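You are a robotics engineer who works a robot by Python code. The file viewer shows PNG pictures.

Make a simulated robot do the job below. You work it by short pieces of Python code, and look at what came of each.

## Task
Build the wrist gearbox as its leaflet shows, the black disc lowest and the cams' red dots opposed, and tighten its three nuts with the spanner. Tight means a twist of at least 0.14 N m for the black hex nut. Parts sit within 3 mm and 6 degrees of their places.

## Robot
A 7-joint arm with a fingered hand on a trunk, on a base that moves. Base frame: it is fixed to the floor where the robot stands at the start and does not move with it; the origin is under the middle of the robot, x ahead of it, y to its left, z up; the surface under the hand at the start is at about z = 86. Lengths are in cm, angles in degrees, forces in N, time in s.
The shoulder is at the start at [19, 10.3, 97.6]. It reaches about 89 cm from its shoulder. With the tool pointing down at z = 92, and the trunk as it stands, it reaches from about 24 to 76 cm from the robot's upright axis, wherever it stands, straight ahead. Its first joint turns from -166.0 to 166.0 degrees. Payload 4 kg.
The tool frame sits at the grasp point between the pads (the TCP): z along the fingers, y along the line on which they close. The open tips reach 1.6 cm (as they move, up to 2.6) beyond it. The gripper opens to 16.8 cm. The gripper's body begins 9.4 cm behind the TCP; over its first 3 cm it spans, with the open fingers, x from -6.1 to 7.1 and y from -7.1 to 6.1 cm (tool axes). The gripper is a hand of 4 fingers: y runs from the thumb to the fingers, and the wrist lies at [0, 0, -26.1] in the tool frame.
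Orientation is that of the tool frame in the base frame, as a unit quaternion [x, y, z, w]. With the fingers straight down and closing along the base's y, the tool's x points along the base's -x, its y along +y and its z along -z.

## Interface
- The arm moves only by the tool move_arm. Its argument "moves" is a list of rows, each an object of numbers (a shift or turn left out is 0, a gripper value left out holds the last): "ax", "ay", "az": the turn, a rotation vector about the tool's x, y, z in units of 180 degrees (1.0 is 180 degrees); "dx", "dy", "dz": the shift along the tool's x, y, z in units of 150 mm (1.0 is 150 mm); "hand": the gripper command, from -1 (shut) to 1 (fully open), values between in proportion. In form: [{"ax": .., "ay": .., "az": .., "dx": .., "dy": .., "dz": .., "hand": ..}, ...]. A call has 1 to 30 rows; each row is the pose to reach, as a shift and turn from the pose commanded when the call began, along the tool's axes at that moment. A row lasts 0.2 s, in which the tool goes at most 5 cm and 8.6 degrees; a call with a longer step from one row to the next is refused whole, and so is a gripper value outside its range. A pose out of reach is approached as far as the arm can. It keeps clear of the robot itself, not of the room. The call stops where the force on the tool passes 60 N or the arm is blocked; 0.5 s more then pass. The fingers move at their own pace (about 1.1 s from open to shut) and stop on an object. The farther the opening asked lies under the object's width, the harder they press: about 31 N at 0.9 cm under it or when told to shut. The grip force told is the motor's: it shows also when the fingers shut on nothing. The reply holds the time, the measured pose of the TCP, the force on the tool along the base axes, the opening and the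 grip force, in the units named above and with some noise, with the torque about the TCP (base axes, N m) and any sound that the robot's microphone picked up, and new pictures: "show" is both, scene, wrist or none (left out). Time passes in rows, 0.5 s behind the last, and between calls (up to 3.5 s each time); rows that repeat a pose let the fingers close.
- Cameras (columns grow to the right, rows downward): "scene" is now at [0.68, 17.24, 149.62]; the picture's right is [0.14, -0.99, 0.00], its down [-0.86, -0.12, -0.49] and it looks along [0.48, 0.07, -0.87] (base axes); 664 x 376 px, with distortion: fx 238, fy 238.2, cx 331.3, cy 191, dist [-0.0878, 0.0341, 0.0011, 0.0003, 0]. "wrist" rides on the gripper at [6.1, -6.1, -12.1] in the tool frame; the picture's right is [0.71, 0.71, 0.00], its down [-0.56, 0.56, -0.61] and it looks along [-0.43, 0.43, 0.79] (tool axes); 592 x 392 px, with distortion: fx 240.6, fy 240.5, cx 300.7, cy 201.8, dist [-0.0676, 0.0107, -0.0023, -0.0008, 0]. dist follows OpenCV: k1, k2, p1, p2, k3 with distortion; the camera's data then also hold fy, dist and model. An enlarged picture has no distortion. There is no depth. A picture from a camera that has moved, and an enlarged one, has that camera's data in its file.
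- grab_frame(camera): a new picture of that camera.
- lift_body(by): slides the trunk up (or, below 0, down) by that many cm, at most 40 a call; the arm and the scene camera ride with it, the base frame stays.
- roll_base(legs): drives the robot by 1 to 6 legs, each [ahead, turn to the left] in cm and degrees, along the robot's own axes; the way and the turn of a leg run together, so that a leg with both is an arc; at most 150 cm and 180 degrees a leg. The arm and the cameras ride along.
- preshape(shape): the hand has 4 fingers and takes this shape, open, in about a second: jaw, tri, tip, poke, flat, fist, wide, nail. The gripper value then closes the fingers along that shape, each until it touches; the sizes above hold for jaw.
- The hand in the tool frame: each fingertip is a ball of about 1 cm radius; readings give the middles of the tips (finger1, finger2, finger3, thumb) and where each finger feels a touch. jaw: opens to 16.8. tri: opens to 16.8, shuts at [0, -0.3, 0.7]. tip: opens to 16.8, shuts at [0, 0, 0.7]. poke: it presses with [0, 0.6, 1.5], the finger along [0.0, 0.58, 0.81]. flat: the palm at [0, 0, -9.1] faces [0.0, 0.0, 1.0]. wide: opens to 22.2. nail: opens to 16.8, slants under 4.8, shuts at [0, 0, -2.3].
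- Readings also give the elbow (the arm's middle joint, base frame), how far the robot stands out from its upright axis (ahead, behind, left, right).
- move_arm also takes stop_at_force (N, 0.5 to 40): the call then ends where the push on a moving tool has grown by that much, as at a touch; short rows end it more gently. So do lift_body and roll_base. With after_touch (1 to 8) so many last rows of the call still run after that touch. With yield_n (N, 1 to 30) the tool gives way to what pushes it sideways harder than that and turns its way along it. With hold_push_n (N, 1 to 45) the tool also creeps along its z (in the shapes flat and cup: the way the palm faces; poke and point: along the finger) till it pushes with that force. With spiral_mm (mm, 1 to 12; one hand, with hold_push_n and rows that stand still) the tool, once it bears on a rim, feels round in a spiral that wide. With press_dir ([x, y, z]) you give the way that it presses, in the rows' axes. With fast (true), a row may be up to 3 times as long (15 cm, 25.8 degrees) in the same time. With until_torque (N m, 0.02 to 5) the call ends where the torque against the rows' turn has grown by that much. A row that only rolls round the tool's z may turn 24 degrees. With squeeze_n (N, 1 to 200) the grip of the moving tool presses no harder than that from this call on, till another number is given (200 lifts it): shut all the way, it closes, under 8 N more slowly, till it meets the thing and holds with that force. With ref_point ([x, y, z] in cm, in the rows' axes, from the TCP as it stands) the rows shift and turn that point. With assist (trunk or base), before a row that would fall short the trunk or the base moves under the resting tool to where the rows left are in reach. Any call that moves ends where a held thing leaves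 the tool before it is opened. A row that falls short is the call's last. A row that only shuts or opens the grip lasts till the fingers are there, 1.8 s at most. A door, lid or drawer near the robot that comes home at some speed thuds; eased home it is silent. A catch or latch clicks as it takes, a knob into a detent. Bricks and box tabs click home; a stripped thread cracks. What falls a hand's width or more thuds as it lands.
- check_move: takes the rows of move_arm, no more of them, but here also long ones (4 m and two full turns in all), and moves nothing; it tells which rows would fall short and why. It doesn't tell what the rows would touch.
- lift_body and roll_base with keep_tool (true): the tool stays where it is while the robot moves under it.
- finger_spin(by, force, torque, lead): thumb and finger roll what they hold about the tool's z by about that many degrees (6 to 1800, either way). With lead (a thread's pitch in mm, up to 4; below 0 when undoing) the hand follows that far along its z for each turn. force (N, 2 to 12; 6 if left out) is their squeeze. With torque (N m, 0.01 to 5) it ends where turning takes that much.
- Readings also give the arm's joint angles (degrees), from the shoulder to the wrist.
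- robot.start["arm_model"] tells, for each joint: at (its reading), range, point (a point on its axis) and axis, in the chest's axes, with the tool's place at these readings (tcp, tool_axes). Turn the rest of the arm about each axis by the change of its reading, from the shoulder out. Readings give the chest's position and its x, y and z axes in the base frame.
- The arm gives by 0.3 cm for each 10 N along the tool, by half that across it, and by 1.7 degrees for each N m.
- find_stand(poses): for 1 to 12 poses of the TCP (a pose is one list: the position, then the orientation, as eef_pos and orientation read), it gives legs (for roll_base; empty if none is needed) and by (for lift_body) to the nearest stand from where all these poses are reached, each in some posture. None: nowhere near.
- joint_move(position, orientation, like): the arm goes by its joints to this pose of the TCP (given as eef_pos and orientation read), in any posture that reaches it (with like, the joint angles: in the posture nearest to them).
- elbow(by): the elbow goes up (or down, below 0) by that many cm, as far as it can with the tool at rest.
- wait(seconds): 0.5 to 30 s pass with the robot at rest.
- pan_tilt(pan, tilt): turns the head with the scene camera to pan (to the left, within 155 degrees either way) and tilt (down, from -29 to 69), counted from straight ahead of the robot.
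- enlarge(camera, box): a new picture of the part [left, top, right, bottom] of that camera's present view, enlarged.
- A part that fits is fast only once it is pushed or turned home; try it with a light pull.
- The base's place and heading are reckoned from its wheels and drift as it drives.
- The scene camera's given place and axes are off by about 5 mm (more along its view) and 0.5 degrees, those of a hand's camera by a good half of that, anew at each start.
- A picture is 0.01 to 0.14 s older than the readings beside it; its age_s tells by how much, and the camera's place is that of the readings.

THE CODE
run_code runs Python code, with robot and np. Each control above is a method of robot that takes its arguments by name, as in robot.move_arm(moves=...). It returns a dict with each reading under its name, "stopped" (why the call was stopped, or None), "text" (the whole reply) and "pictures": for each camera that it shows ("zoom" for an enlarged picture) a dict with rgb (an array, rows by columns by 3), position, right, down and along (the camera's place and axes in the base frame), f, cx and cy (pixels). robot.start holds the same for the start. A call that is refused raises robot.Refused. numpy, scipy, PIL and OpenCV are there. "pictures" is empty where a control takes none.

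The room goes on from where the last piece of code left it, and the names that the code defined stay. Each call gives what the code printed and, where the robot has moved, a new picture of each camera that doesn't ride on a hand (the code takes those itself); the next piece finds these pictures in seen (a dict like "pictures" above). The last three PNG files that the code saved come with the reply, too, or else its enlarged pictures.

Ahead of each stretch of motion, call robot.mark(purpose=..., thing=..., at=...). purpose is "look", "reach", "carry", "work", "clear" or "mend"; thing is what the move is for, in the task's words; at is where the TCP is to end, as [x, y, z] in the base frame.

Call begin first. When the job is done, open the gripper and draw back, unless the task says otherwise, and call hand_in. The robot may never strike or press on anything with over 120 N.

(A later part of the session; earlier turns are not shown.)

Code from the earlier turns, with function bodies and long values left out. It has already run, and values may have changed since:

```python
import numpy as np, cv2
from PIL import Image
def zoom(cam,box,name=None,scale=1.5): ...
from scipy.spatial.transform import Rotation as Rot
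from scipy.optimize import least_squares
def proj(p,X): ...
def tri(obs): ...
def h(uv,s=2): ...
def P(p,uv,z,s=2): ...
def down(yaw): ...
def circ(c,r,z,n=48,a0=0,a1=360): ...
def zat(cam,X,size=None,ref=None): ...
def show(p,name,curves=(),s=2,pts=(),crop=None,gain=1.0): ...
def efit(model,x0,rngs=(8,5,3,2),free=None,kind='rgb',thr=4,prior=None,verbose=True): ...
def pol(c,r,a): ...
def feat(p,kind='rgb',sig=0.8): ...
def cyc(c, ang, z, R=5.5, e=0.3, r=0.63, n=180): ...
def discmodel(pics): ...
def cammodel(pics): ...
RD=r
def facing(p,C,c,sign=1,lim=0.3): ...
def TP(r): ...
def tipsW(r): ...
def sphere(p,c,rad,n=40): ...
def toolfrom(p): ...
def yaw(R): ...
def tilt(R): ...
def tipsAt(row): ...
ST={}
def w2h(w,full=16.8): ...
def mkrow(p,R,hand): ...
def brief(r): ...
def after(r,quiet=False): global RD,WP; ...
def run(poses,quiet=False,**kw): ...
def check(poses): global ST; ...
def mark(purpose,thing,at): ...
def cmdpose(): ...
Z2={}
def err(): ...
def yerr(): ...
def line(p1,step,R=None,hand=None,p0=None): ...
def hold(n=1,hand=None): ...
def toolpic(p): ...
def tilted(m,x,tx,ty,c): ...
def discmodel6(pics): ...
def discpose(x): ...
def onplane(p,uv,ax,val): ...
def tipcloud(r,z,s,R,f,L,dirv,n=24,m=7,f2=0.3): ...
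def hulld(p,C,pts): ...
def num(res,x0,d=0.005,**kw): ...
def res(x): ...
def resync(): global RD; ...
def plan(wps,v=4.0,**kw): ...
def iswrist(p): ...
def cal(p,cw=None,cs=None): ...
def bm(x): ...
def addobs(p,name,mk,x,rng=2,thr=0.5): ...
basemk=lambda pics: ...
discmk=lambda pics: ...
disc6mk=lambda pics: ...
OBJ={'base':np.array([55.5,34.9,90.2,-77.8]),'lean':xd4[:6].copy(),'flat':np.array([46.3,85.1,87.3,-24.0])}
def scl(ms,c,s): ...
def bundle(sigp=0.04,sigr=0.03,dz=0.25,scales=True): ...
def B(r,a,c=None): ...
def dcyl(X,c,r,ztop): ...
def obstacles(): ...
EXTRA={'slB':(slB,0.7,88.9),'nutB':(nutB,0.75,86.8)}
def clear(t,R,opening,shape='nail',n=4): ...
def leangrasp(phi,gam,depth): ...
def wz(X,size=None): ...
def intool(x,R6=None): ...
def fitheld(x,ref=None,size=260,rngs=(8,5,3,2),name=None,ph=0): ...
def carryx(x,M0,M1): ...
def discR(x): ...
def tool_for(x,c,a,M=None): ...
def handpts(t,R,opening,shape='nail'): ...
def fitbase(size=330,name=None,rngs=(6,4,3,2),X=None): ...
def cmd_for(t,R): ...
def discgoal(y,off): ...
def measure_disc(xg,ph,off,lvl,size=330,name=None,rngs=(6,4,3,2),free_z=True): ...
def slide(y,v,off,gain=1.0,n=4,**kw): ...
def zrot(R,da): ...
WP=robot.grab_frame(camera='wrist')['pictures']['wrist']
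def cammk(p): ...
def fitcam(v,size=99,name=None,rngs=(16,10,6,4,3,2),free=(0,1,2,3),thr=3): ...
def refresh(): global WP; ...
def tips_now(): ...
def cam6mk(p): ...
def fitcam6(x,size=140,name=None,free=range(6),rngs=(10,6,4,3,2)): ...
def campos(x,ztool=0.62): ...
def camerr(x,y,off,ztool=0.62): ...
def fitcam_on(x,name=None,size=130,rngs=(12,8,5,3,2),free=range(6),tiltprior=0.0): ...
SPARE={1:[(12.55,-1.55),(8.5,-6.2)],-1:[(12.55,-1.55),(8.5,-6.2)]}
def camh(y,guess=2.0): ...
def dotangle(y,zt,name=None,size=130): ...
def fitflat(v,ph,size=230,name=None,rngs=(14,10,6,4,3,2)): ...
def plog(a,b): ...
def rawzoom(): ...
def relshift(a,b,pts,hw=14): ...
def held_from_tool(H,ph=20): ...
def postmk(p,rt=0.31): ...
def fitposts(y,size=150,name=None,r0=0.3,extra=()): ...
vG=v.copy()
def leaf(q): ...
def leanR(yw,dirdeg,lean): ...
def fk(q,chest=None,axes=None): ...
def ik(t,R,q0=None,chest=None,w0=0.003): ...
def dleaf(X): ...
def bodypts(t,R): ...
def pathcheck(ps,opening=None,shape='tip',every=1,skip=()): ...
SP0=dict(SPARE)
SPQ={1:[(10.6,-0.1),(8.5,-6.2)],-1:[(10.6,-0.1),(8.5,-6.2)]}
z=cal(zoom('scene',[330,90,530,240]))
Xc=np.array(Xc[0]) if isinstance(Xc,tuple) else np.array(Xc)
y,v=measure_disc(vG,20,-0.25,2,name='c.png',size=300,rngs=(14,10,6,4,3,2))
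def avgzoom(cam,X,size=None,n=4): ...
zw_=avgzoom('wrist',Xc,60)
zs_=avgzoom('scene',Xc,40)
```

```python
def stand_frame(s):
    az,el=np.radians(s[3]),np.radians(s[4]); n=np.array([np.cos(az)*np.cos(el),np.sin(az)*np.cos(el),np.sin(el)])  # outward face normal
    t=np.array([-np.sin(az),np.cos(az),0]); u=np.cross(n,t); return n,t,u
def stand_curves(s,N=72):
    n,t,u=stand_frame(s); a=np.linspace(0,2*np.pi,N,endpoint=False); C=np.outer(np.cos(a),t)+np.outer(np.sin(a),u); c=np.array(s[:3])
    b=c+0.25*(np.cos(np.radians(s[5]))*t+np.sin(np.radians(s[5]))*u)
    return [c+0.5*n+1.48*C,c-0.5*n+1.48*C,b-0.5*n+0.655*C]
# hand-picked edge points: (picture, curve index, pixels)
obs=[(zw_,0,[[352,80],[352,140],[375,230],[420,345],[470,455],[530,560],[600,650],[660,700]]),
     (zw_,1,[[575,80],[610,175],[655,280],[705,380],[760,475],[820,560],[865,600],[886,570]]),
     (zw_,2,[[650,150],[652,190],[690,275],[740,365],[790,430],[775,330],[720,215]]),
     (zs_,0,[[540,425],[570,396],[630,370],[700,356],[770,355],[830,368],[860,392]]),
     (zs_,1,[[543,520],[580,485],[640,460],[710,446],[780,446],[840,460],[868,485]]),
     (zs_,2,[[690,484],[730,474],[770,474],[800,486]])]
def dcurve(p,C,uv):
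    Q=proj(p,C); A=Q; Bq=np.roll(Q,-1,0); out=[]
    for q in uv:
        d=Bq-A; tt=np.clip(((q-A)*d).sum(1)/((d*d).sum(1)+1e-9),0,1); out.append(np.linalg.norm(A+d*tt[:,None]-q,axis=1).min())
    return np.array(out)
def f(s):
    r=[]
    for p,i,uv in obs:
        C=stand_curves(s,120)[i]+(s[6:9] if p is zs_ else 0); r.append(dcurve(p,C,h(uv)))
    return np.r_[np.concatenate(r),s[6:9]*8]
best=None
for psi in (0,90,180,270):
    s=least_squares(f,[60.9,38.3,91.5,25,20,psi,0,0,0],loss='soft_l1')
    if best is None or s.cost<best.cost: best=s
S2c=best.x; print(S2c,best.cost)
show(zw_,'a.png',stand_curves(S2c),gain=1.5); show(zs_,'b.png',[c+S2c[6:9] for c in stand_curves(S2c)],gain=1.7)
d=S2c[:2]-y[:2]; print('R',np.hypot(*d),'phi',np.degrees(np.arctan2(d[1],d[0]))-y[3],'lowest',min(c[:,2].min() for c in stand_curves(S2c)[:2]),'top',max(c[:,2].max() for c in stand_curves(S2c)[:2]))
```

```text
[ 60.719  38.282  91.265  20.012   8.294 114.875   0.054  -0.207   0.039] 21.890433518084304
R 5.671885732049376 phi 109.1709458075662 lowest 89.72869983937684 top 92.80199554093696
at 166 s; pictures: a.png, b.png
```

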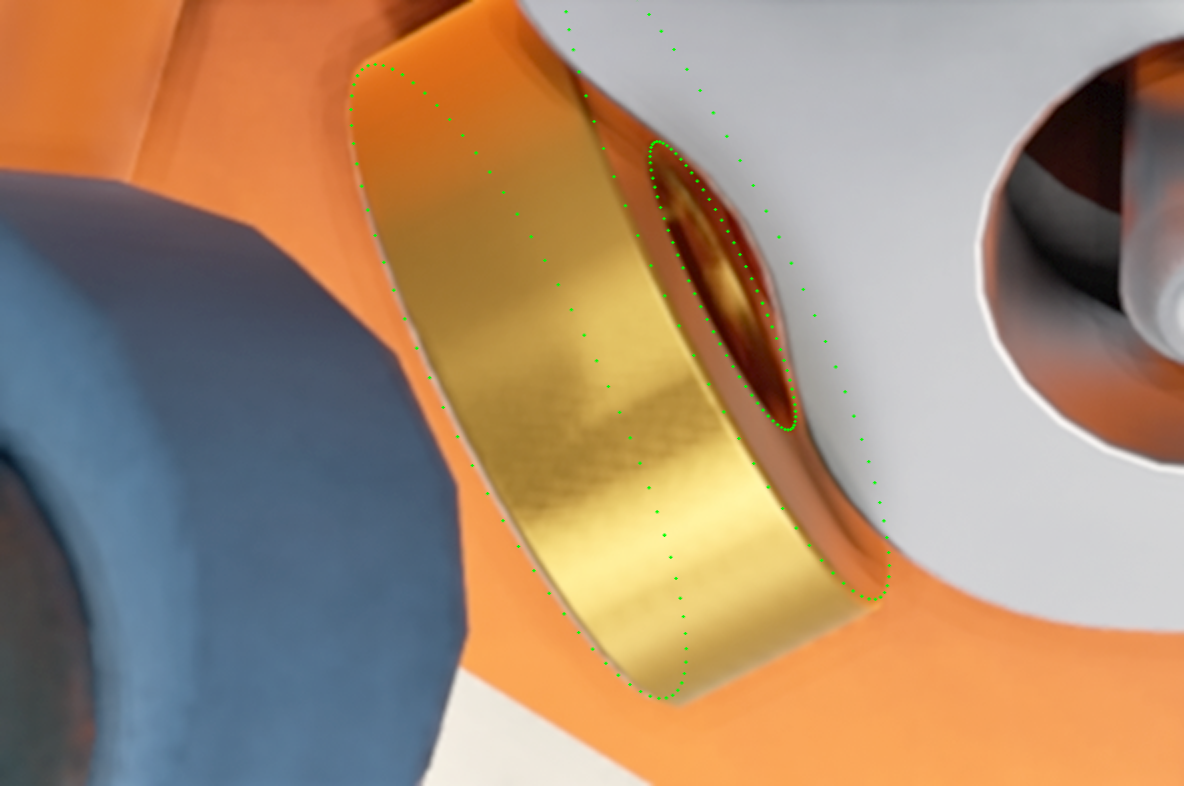

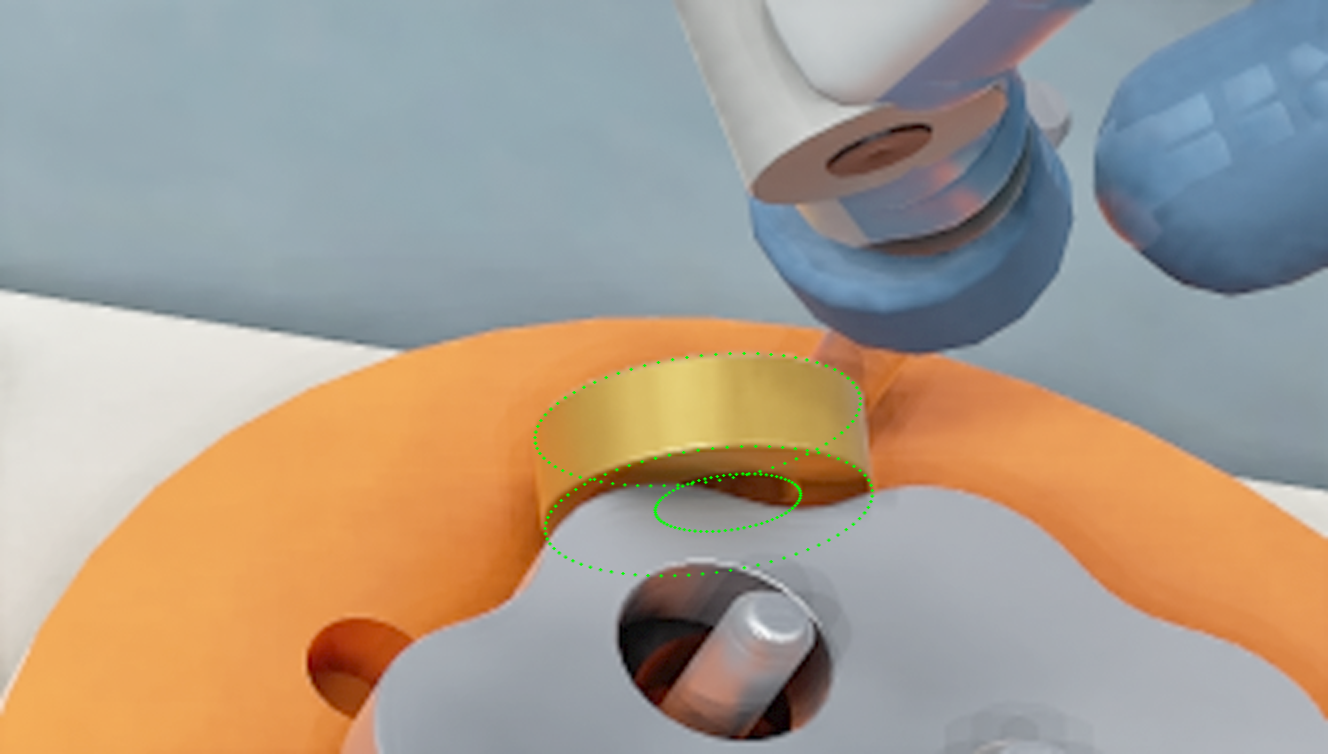

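```python
yb=y.copy(); OBJ['base']=np.array([55.87,35.336,90.03,-77.88])
GP=cyc(v[:2],v[3]+20,0,5.5,0.25,0.675,360)[:,:2].astype(np.float32); BP=cyc(discgoal(yb,0.25),yb[3],0,5.5,0.25,0.675,360)[:,:2].astype(np.float32)
def dprism(X,poly,z0,z1):
    a=np.array([-cv2.pointPolygonTest(poly,(float(p[0]),float(p[1])),True) for p in X]); b=np.maximum(X[:,2]-z1,z0-X[:,2])
    return np.where((a>0)&(b>0),np.hypot(a,b),np.maximum(a,b))
n_,t_,u_=stand_frame(S2c); cC=S2c[:3]+[0,0,0.06]
dot_in=cC-0.5*n_+0.95*(np.cos(np.radians(S2c[5]+180))*t_+np.sin(np.radians(S2c[5]+180))*u_); print('dot px',(proj(zw_,dot_in-[0,0,.06])+0.5)*2-0.5)
def pinch(off_n,off_u,roll,dyaw,lean):
    "tool pose: y along t (turned), z down"
    R=Rot.from_euler('z',dyaw,degrees=True)*Rot.from_rotvec(n_*np.radians(roll))*leanR(S2c[3],S2c[3],lean)
    return cC+off_n*n_+off_u*u_-R.apply([0,0,0.65]),R
def fingers(t,R,r,m=8):
    out=[]
    for s in(1,-1):
        out.append(t+R.apply([[0,s*(r+f*(6.1-r)),0.65+f*(-4.6)] for f in np.linspace(0,1,m)]))
    return out
def pinchclear(t,R):
    res={}
    for r in(2.4,2.9):
        for nm,X in zip(('L','R'),fingers(t,R,r)):
            for k,d in(('grey',dprism(X,GP,91,92.02)),('black',dprism(X,BP,90,91.02)),('stud',dcyl(X,B(7.2,90),0.4,95.1)),('base',X[:,2]-90.03)):
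                res[nm+k]=min(res.get(nm+k,9),d.min()-0.98)
    return res
for off_n in(0,0.15,0.3):
  for off_u in(0,0.3):
    for roll in(-15,0,15):
      for dyaw in(0,):
        t,R=pinch(off_n,off_u,roll,dyaw,10); c=pinchclear(t,R); print(off_n,off_u,roll,dyaw,{k:round(float(a),2) for k,a in c.items() if a<0.5})
```

```text
dot px [[762.398 250.266]]
0 0 -15 0 {'Lgrey': 0.47, 'Lbase': -0.43, 'Rgrey': -0.43, 'Rblack': 0.2, 'Rstud': 0.29}
0 0 0 0 {'Lgrey': 0.43, 'Lbase': 0.32, 'Rgrey': -0.32, 'Rblack': -0.07, 'Rstud': 0.22, 'Rbase': 0.32}
0 0 15 0 {'Lgrey': 0.31, 'Rgrey': -0.19, 'Rblack': -0.09, 'Rstud': 0.11, 'Rbase': -0.43}
0 0.3 -15 0 {'Lgrey': 0.41, 'Lbase': -0.13, 'Rgrey': -0.42, 'Rblack': 0.42, 'Rstud': 0.33}
0 0.3 0 0 {'Lgrey': 0.39, 'Rgrey': -0.36, 'Rblack': 0.03, 'Rstud': 0.26}
0 0.3 15 0 {'Lgrey': 0.29, 'Rgrey': -0.29, 'Rblack': -0.13, 'Rstud': 0.16, 'Rbase': -0.13}
0.15 0 -15 0 {'Lbase': -0.41, 'Rgrey': -0.28, 'Rblack': 0.3, 'Rstud': 0.14}
0.15 0 0 0 {'Lbase': 0.34, 'Rgrey': -0.18, 'Rblack': 0.05, 'Rstud': 0.07, 'Rbase': 0.34}
0.15 0 15 0 {'Lgrey': 0.42, 'Rgrey': -0.06, 'Rblack': 0.04, 'Rstud': -0.03, 'Rbase': -0.41}
0.15 0.3 -15 0 {'Lbase': -0.11, 'Rgrey': -0.28, 'Rstud': 0.19}
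0.15 0.3 0 0 {'Rgrey': -0.22, 'Rblack': 0.15, 'Rstud': 0.11}
0.15 0.3 15 0 {'Lgrey': 0.41, 'Rgrey': -0.15, 'Rblack': 0.0, 'Rstud': 0.01, 'Rbase': -0.11}
0.3 0 -15 0 {'Lbase': -0.38, 'Rgrey': -0.13, 'Rblack': 0.4, 'Rstud': -0.0}
0.3 0 0 0 {'Lbase': 0.36, 'Rgrey': -0.03, 'Rblack': 0.18, 'Rstud': -0.07, 'Rbase': 0.36}
0.3 0 15 0 {'Rgrey': 0.07, 'Rblack': 0.18, 'Rstud': -0.18, 'Rbase': -0.38}
0.3 0.3 -15 0 {'Lbase': -0.09, 'Rgrey': -0.13, 'Rstud': 0.04}
0.3 0.3 0 0 {'Rgrey': -0.07, 'Rblack': 0.27, 'Rstud': -0.03}
0.3 0.3 15 0 {'Rgrey': 0.0, 'Rblack': 0.14, 'Rstud': -0.14, 'Rbase': -0.09}
at 166 s; pictures: none, as the robot has not moved
```

```python
a=np.linspace(0,2*np.pi,40); dc=dot_in-[0,0,.06]; C=dc+0.33*(np.outer(np.cos(a),t_)+np.outer(np.sin(a),u_))
zz=avgzoom('wrist',dc,40,n=6); im=show(zz,None,gain=1.4); im2=show(zz,None,[C],gain=1.4)
Image.fromarray(np.hstack([im[:,300:900],im2[:,300:900]])).save('a.png')
for q in (dc,dc+0.2*u_,dc+0.2*u_-0.5*t_,dc+0.9*u_+0.7*t_,dc+0.4*u_-0.9*t_):
    uv=proj(zz,q)[0].round().astype(int); print(uv,zz['rgb'][uv[1]-1:uv[1]+2,uv[0]-1:uv[0]+2].reshape(-1,3).mean(0))
```

```text
[291 206] [108.778  98.     92.778]
[294 222] [154.222 108.444  95.222]
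[256 158] [128.     96.444  83.778]
[353 369] [133.333 130.222 125.556]
[226 121] [127.333 126.333 126.889]
at 166 s; pictures: a.png
```

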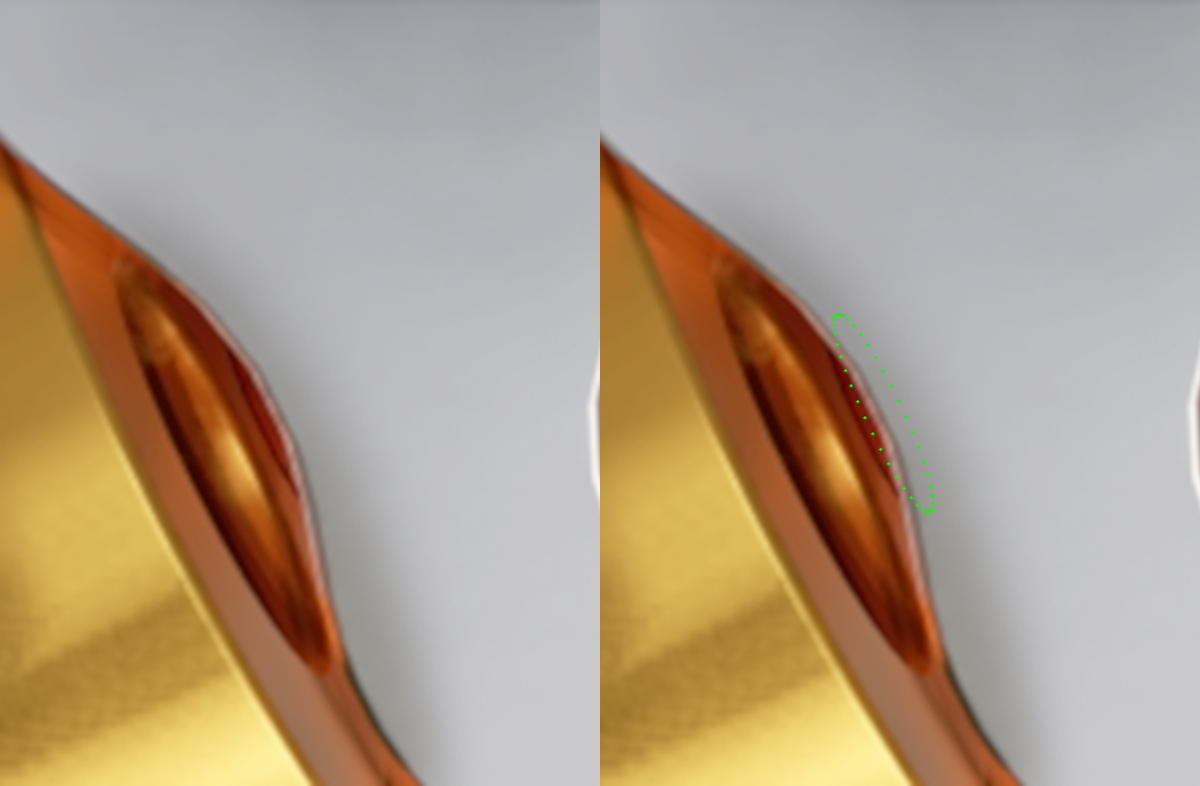

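```python
SPARE.update(SP0)
nh=np.array([np.cos(np.radians(20)),np.sin(np.radians(20)),0]); th=np.array([-nh[1],nh[0],0])
R3=down(35); F2=np.array([0,2.65,0.68])
def ballpose(n,t,z): return np.r_[S2c[:2],0]+n*nh+t*th+[0,0,z]-R3.apply(F2)
p1=ballpose(-1.45,-0.1,94.4); print(p1)
mark('mend','second cam',ballpose(0.45,-0.1,93.75))
ps=plan([(p1,R3,w2h(3.4))],v=1.2,w=3.0,acc=0.6); ps=[(a,b,w2h(3.4)) for a,b,c in ps]
pathcheck(ps+[(ballpose(-1.45,-0.1,93.4),R3,None),(ballpose(0.45,-0.1,93.75),R3,None)],opening=3.0)
r=run(ps,squeeze_n=200); print(RD['fingertips'])
y=fitbase(size=330); print(y)
sh=np.r_[y[:2]-yb[:2],y[2]-yb[2]]
p=wz(S2c[:3]+[0,0,1.5],size=150); t,R=ST['M']; bc=t+R.apply(RD['fingertips'][1]); print('ball',(bc-S2c[:3]-sh)@nh,(bc-S2c[:3]-sh)@th,bc[2])
show(p,'a.png',[c+sh for c in stand_curves(S2c)]+[sphere(p,bc,0.98)])
```

```text
[60.91  35.522 95.08 ]
[('post1', (0.06, 5)), ('stud2', (0.08, 6)), ('stud0', (0.98, 6)), ('base', (2.4, 5)), ('shaft', (2.44, 4)), ('post0', (4.62, 5))]
t 167.1 stop: None | tcp [61.053 35.604 95.074] yaw 35.21 tilt [0.124 0.205] err [ 0.143  0.082 -0.006] trunk [-53.9, 5.1]
    {'ft_force': [0.0, -0.3, -0.4], 'ft_torque': [0.0, 0.0, 0.03], 'grip_width': 3.29, 'finger_force': 0.0, 'joint angles': [13.5, 3.3, -17.7, 136.0, -0.4, 61.6, -126.9], "joints allow a turn about the tool's z of": [320.0, -60.0], 'stops so far': '2, the hardest at 103 N'}
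[[12.45, 0.02, -1.22], [0.0, 2.7, 0.71], [-12.41, -0.06, -1.33], [-0.08, -2.67, 0.72]]
fit n 177 med|r| 0.21 inl 0.80
[ 55.795  35.403  90.021 -77.897]
ball -1.258175143959759 -0.11295165666360697 94.36820000383415
at 167 s; pictures: scene, a.png
```

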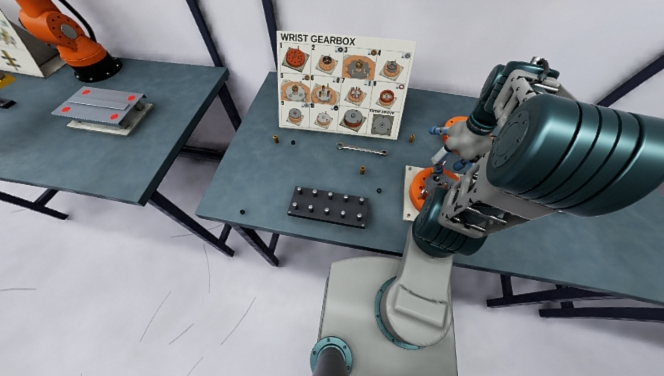

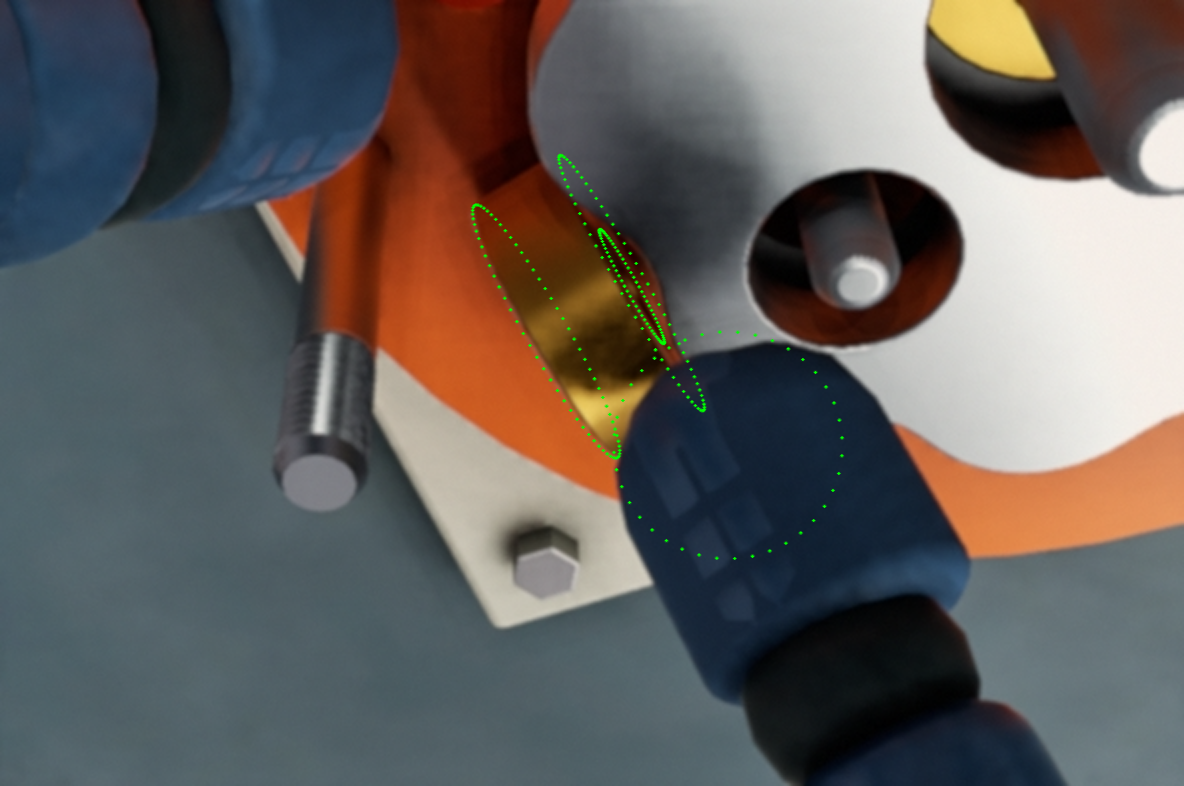

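```python
off=ST['CP']-(bc-sh-R3.apply(F2))   # command minus where the tool is, in the cam's frame of measure
R3=down(29)
pts=[(-1.42,93.85),(-1.45,93.40)]+[(n-0.68,90+np.sqrt(3.1**2-(n-0.7)**2)+0.62) for n in(-0.45,-0.15,0.15,0.45,0.75,1.0,1.2)]
ps=[(ballpose(n,-0.1,z)+off*[0.7,0.7,1],R3,None) for n,z in pts]
ps[0]=(ps[0][0]+R3.apply(F2)-down(32).apply(F2),down(32),None)
print(off); pathcheck(ps,opening=3.0)
r=run(ps)
show(wz(S2c[:3]+2*nh-[0,0,0.5],size=200),'a.png'); show(cal(zat('scene',S2c[:3])),'b.png')
```

```text
[-0.185 -0.053 -0.011]
[('post1', (-0.01, 1)), ('stud0', (1.01, 8)), ('stud2', (1.2, 8)), ('shaft', (2.35, 1)), ('base', (2.39, 1)), ('post0', (3.97, 1))]
t 169.2 stop: None | tcp [62.437 36.093 94.286] yaw 29.30 tilt [0.155 0.133] err [ 0.04   0.082 -0.062] trunk [-53.9, 5.1]
    {'ft_force': [0.0, -0.3, -0.2], 'ft_torque': [-0.01, 0.02, -0.03], 'grip_width': 3.3, 'finger_force': 0.0, 'joint angles': [12.0, 4.4, -13.6, 134.1, -0.3, 59.4, -120.6], "joints allow a turn about the tool's z of": [310.0, -60.0], 'stops so far': '2, the hardest at 103 N'}
at 170 s; pictures: scene, a.png, b.png
```

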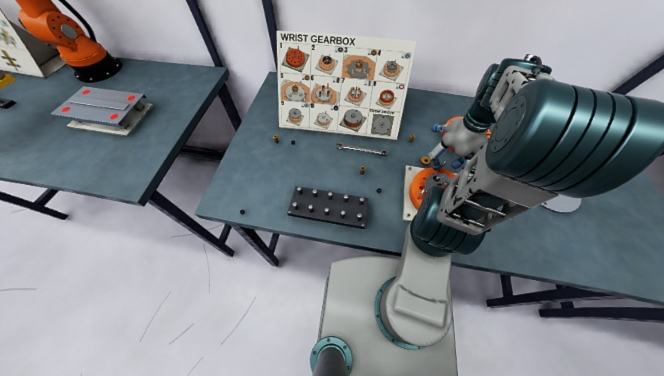

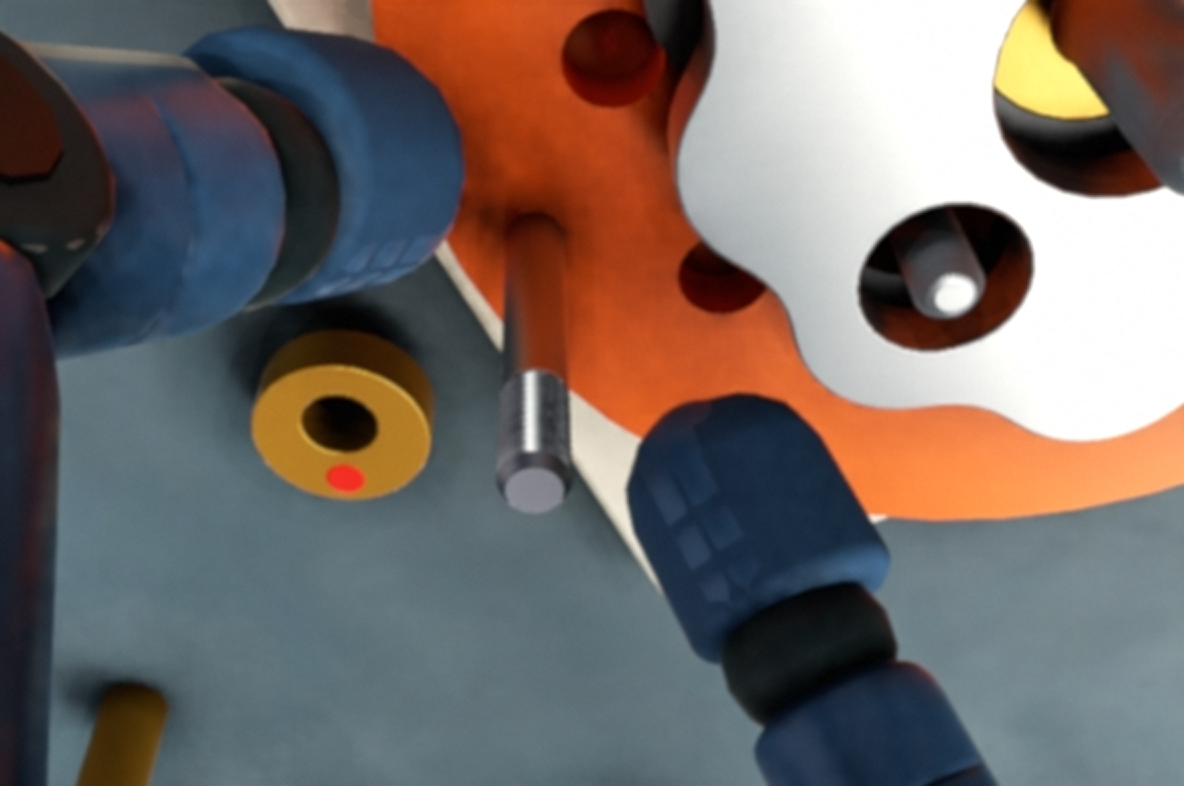

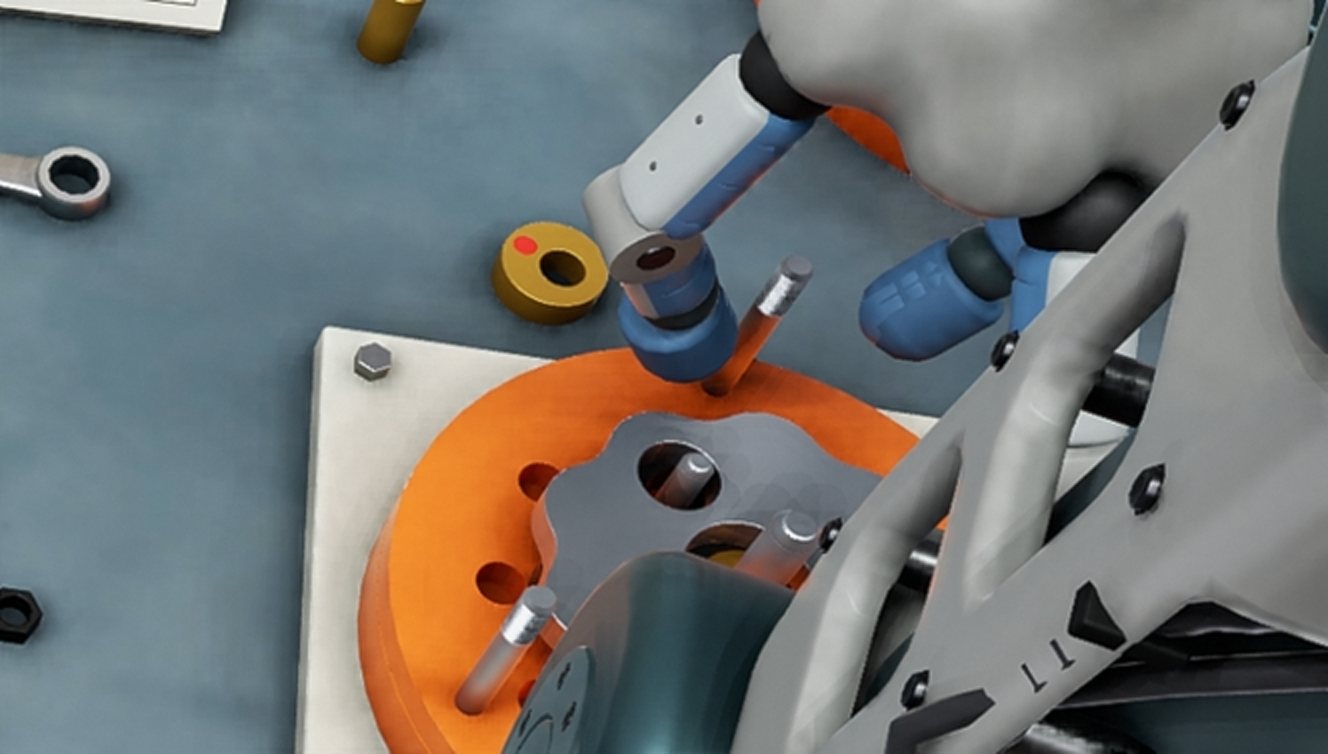

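```python
zs=cal(zat('scene',[67,42,87])); X=P(cal(zat('scene',S2c[:3])),[553,265],87.08); print(X)
vs=efit(cammk(zs),[X[0],X[1],87.08,60],free=(0,1,3),rngs=(14,10,6,4,3,2),thr=3); print(vs)
vc=fitcam(np.r_[X[:2],87.2,vs[3]],size=110,name='a.png',rngs=(30,20,12,6,4,3,2)); print(vc)
c=cal(WP)['position']; Xw=c+(vc[:3]-c)*(87.06-c[2])/(vc[2]-c[2]); print(Xw)
y,v=measure_disc(vG,20,-0.25,2,size=330,rngs=(14,10,6,4,3,2))
def dplate(X):
    a=np.radians(OBJ['base'][3]); d=X[:,:2]-OBJ['base'][:2]; u=np.abs(d@[np.cos(a),np.sin(a)])-9.7; w=np.abs(d@[-np.sin(a),np.cos(a)])-9.7
    q=np.c_[u,w,X[:,2]-87.15]; return np.linalg.norm(np.maximum(q,0),axis=1)+np.minimum(q.max(1),0)
for yw in range(-110,30,10):
    t=np.r_[Xw[:2],87.7]; out=[]
    for sp in(SP0,SPQ):
        SPARE.update(sp); X=handpts(t,down(yw),3.8,'tip'); d={k:round(float(dcyl(X,*o).min()-1.2),2) for k,o in obstacles().items() if k!='table' and not k.startswith('plate')}; d['plate']=round(dplate(X).min()-1.0,2); d['leaf']=round(dleaf(X).min()-1.2,2)
        out.append(sorted(d.items(),key=lambda kv:kv[1])[:3])
    print(yw,'axis-dot %.0f'%((yw+90-vc[3]+90)%180-90),out)
SPARE.update(SP0)
```

```text
[67.771 41.108 87.08 ]
fit n 107 med|r| 0.37 inl 0.91
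[67.817 41.101 87.08  70.058]
fit n 108 med|r| 0.27 inl 0.68
[67.604 40.879 87.329 71.624]
[67.708 41.061 87.06 ]
base [ 55.721  35.349  90.025 -77.8  ] disc [ 55.661  35.62   91.955 -77.765] | off goal [-0.007  0.027] |e| 0.028 ang 0.03 h 1.930
-110 axis-dot 88 [[('plate', np.float64(-0.75)), ('base', -0.02), ('bolt0', 1.13)], [('plate', np.float64(-0.75)), ('base', -0.32), ('bolt0', 0.87)]]
-100 axis-dot -82 [[('plate', np.float64(-0.92)), ('base', -0.05), ('bolt0', 0.39)], [('plate', np.float64(-0.92)), ('bolt0', -0.09), ('base', -0.05)]]
-90 axis-dot -72 [[('plate', np.float64(-0.92)), ('base', -0.71), ('bolt0', 1.1)], [('plate', np.float64(-0.92)), ('base', -0.71), ('bolt0', 0.84)]]
-80 axis-dot -62 [[('base', -1.11), ('plate', np.float64(-0.92)), ('ring', 1.05)], [('base', -1.11), ('plate', np.float64(-0.92)), ('stud0', 1.72)]]
-70 axis-dot -52 [[('base', -1.12), ('plate', np.float64(-0.92)), ('ring', -0.9)], [('base', -1.12), ('plate', np.float64(-0.92)), ('ring', 0.36)]]
-60 axis-dot -42 [[('ring', -1.65), ('base', -1.14), ('plate', np.float64(-0.92))], [('base', -1.14), ('plate', np.float64(-0.92)), ('ring', -0.73)]]
-50 axis-dot -32 [[('ring', -1.65), ('stud0', -1.42), ('base', -1.11)], [('stud0', -1.42), ('ring', -1.21), ('base', -1.11)]]
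-40 axis-dot -22 [[('ring', -1.65), ('base', -0.8), ('stud0', -0.63)], [('ring', -0.98), ('base', -0.8), ('stud0', -0.63)]]
-30 axis-dot -12 [[('ring', -1.53), ('plate', np.float64(-0.17)), ('base', -0.16)], [('plate', np.float64(-0.17)), ('base', -0.16), ('ring', -0.1)]]
-20 axis-dot -2 [[('base', 0.28), ('plate', np.float64(0.28)), ('ring', 0.3)], [('plate', np.float64(-0.35)), ('base', -0.05), ('ring', 1.26)]]
-10 axis-dot 8 [[('base', -1.58), ('plate', np.float64(0.8)), ('ring', 2.38)], [('base', -1.81), ('plate', np.float64(-0.35)), ('stud0', 2.4)]]
0 axis-dot 18 [[('base', -1.96), ('plate', np.float64(1.1)), ('post1', 2.05)], [('base', -3.41), ('plate', np.float64(-0.35)), ('post1', 2.05)]]
10 axis-dot 28 [[('base', -1.96), ('post1', 0.33), ('plate', np.float64(1.1))], [('base', -3.41), ('plate', np.float64(-0.35)), ('post1', 0.33)]]
20 axis-dot 38 [[('base', -1.96), ('post1', -1.35), ('shaft', -0.37)], [('base', -3.41), ('post1', -1.39), ('plate', np.float64(-0.35))]]
at 170 s; pictures: a.png
```

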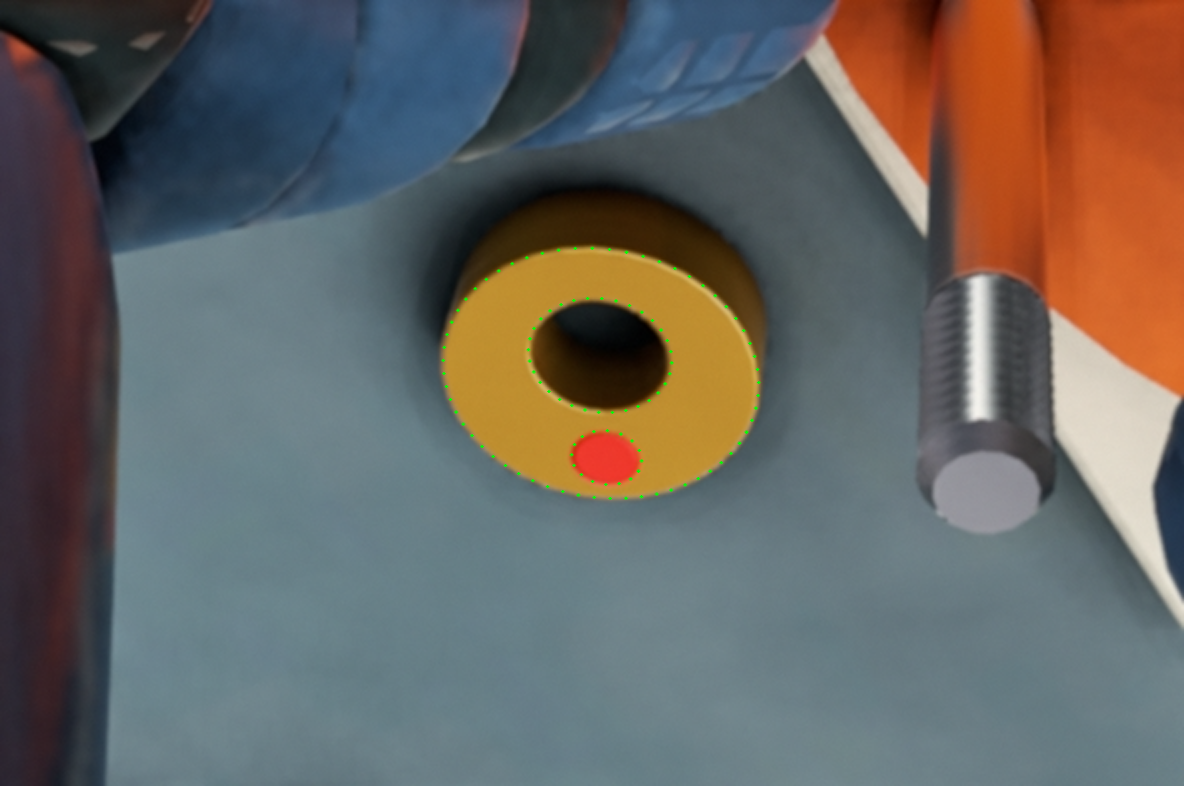

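```python
print({k:(v['position'] if 'position' in v else None) for k,v in Z2.items()})
pf=Z2['far']; show(pf,'a.png'); show(WP,'b.png')
```

```text
{'wdisc': array([ 47.16,  76.48, 106.1 ]), 'base': array([  8.1 ,  49.94, 149.62]), 'far': array([  8.1 ,  49.94, 149.62]), 'tips': array([  8.1 ,  49.94, 149.62]), 'wdisc2': array([47.3 , 76.59, 99.84]), 't1': array([47.3 , 76.59, 99.84]), 't2': array([47.3 , 76.59, 99.84]), 't3': array([  8.11,  49.96, 149.62])}
at 170 s; pictures: a.png, b.png
```

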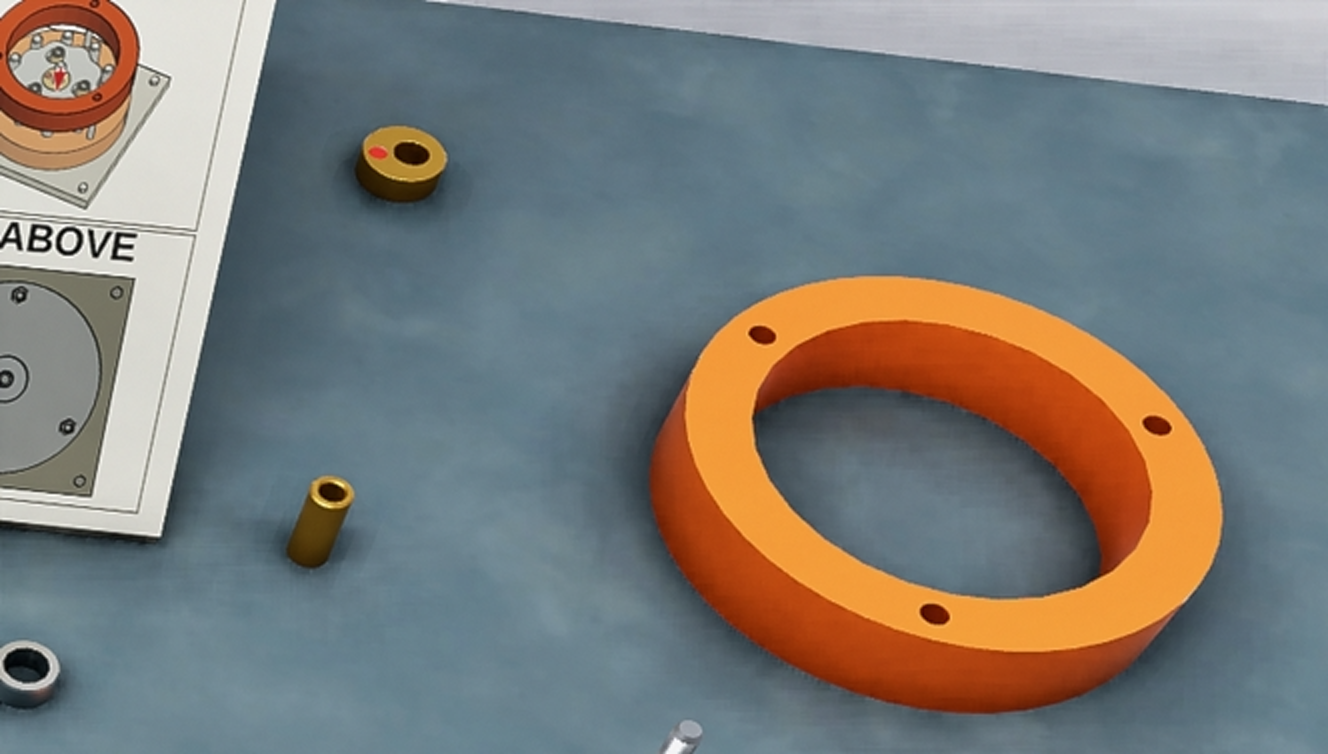

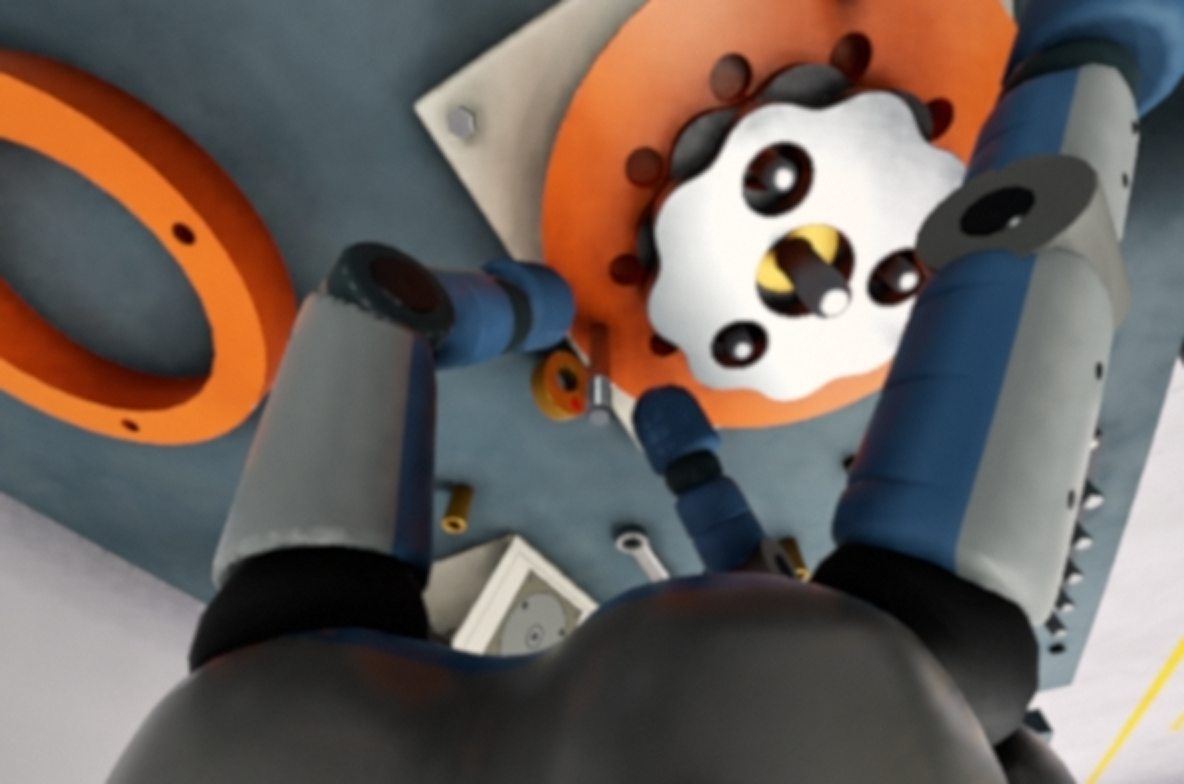

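```python
pf=cal(Z2['far'])
def ringmk(pics,bottom=True):
    def m(x):
        cx,cy,z,a,Ri,rh,H=x[:7]; out=[]
        for p in pics:
            out.append((p,circ((cx,cy),8.3,z,120),True)); out.append((p,circ((cx,cy),Ri,z,90),True))
            for k in range(3): out.append((p,circ(pol((cx,cy),7.2,a+120*k),rh,z,20),True))
            if bottom:
                C=circ((cx,cy),8.3,z-H,120); out.append((p,C,True,facing(p,C,(cx,cy),1,0.25)))
        return out
    return m
Hs=np.array([P(pf,q,89.2) for q in([762,334],[1156,425],[934,613])]); c=Hs.mean(0); print(Hs,c,np.linalg.norm(Hs-c,axis=1))
a=np.degrees(np.arctan2(*(Hs[0]-c)[1::-1]))
def fixmask(mk,x):
    ms=[m[3] if len(m)>3 else None for m in mk(x)]
    return lambda x:[m[:3]+((k,) if k is not None else ()) for m,k in zip(mk(x),ms)]
x0=[c[0],c[1],89.2,a,6.15,0.45,3.1]
xr=efit(fixmask(ringmk([pf]),x0),x0,rngs=(14,10,6,4,3,2)); print(xr); show(pf,'a.png',[m[1] for m in ringmk([pf])(xr)])
pw=wz([78,30,89],size=260); xr2=efit(fixmask(ringmk([pw]),xr),xr,rngs=(10,6,4,3,2),free=(0,1,2,3)); print(xr2); show(pw,'b.png',[m[1] for m in ringmk([pw])(xr2)])
```

```text
[[86.822 36.052 89.2  ]
 [87.479 23.681 89.2  ]
 [76.457 29.249 89.2  ]] [83.586 29.661 89.2  ] [7.163 7.135 7.141]
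fit n 317 med|r| 0.11 inl 1.00
[84.105 29.503 88.766 63.259  6.178  0.439  2.887]
fit n 181 med|r| 0.15 inl 0.97
[83.903 29.62  88.863 63.379  6.178  0.439  2.887]
at 170 s; pictures: a.png, b.png
```

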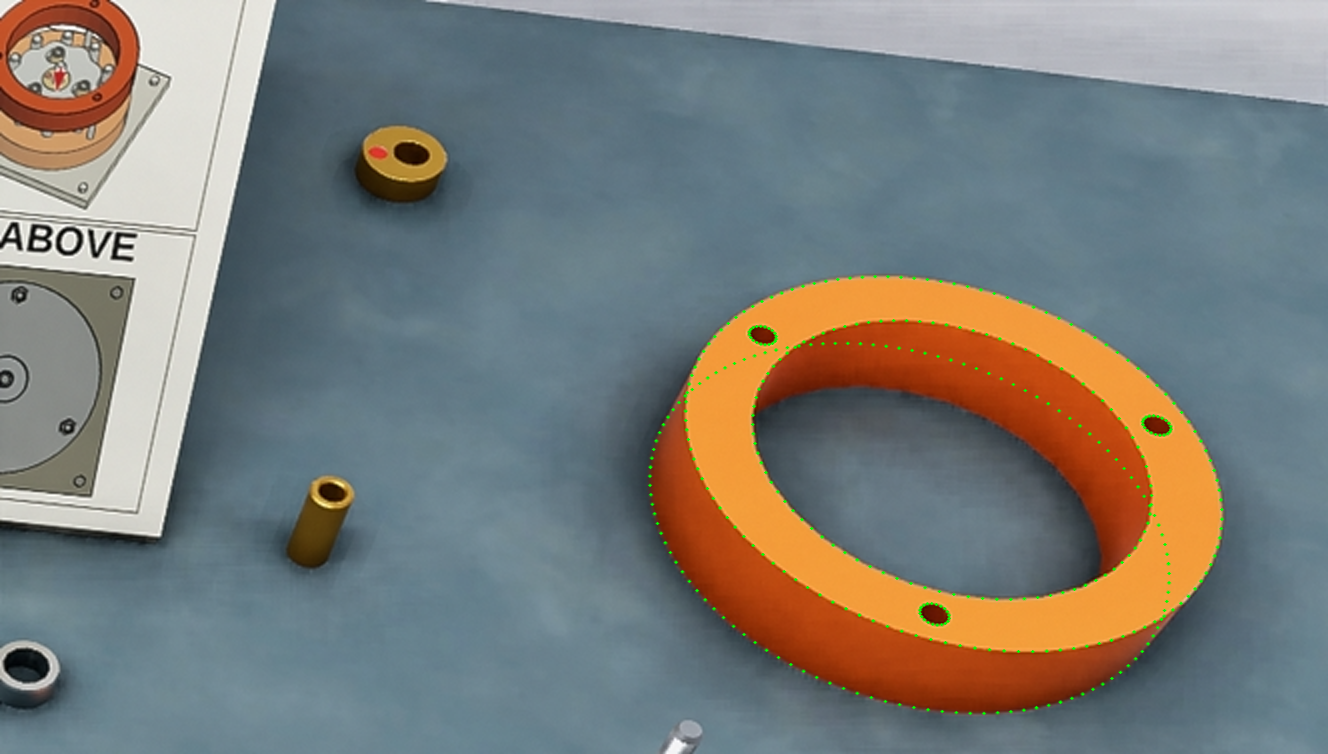

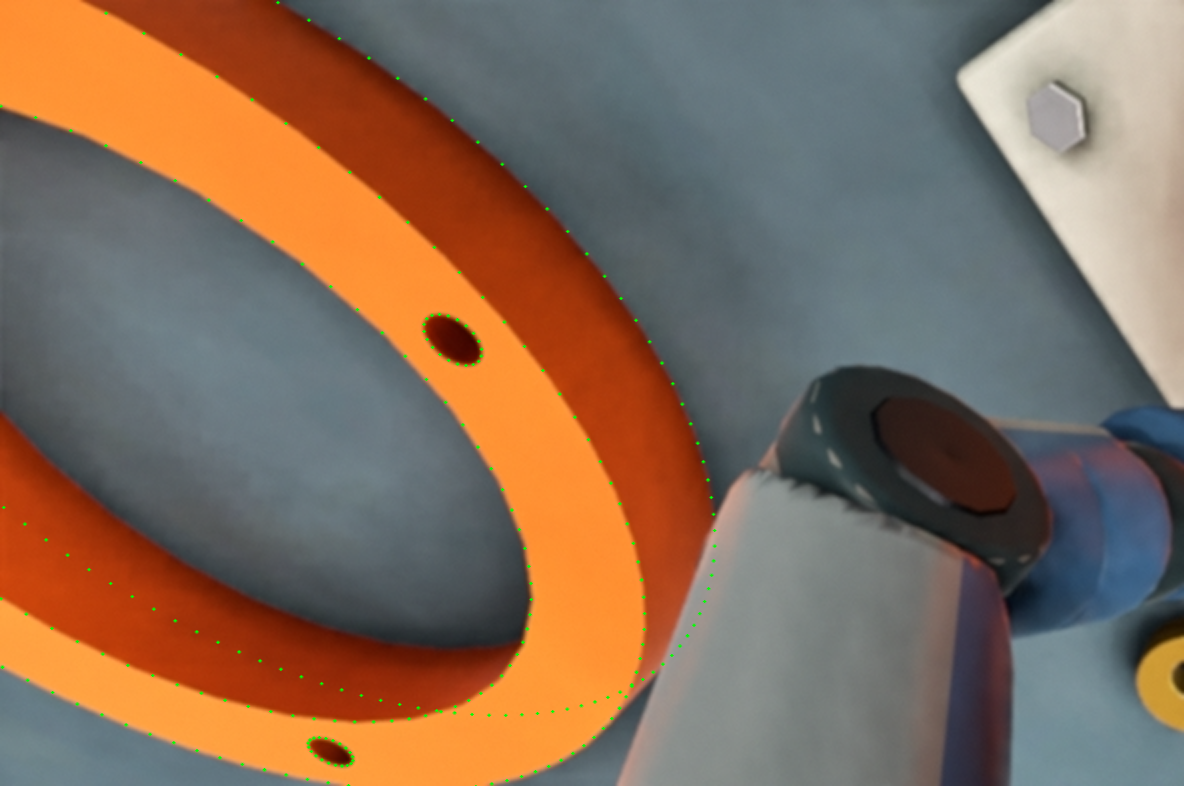

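```python
RING=np.array([83.95,29.6,88.9,63.35,6.178,0.439,2.887]); EXTRA['ring']=((83.95,29.6),8.3,88.93); OBJ['base']=np.array([55.72,35.35,90.02,-77.85])
def allclear(t,R,op,shape,n=4,rad=1.0):
    X=handpts(t,R,op,shape); d={k:round(float(dcyl(X,*o).min()-rad),2) for k,o in obstacles().items() if k!='table' and not k.startswith('plate')}; d['plate']=round(float(dplate(X).min()-rad),2); d['leaf']=round(float(dleaf(X).min()-rad),2)
    return sorted(d.items(),key=lambda kv:kv[1])[:n]
for yw in range(-45,-5,4):
    t=np.r_[Xw[:2],87.7]; print(yw,'jaw',allclear(t,down(yw),3.0,'jaw',3),'| tip',allclear(t,down(yw),3.0,'tip',3))
```

```text
-45 jaw [('stud0', -0.69), ('base', -0.45), ('plate', -0.25)] | tip [('stud0', -0.69), ('ring', -0.68), ('base', -0.45)]
-41 jaw [('stud0', -0.33), ('base', -0.26), ('plate', -0.15)] | tip [('ring', -0.68), ('stud0', -0.33), ('base', -0.26)]
-37 jaw [('base', -0.1), ('plate', -0.05), ('stud0', 0.07)] | tip [('ring', -0.68), ('base', -0.1), ('plate', -0.05)]
-33 jaw [('plate', 0.08), ('base', 0.11), ('stud0', 0.48)] | tip [('ring', -0.68), ('plate', 0.08), ('base', 0.11)]
-29 jaw [('plate', -0.04), ('base', 0.36), ('stud0', 0.9)] | tip [('ring', -0.68), ('plate', 0.21), ('base', 0.36)]
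-25 jaw [('plate', -0.14), ('base', 0.64), ('stud0', 1.31)] | tip [('ring', -0.68), ('plate', 0.37), ('base', 0.64)]
-21 jaw [('plate', -0.24), ('base', 0.94), ('stud0', 1.72)] | tip [('ring', -0.68), ('plate', 0.54), ('base', 0.67)]
-17 jaw [('plate', -0.35), ('base', 0.86), ('stud0', 2.11)] | tip [('ring', -0.35), ('base', -0.07), ('plate', 0.72)]
-13 jaw [('plate', -0.44), ('base', 0.56), ('bolt1', 2.3)] | tip [('base', -0.88), ('ring', 0.27), ('plate', 0.92)]
-9 jaw [('plate', -0.52), ('base', 0.29), ('bolt1', 2.51)] | tip [('base', -1.62), ('ring', 0.97), ('plate', 1.1)]
at 170 s; pictures: none, as the robot has not moved
```

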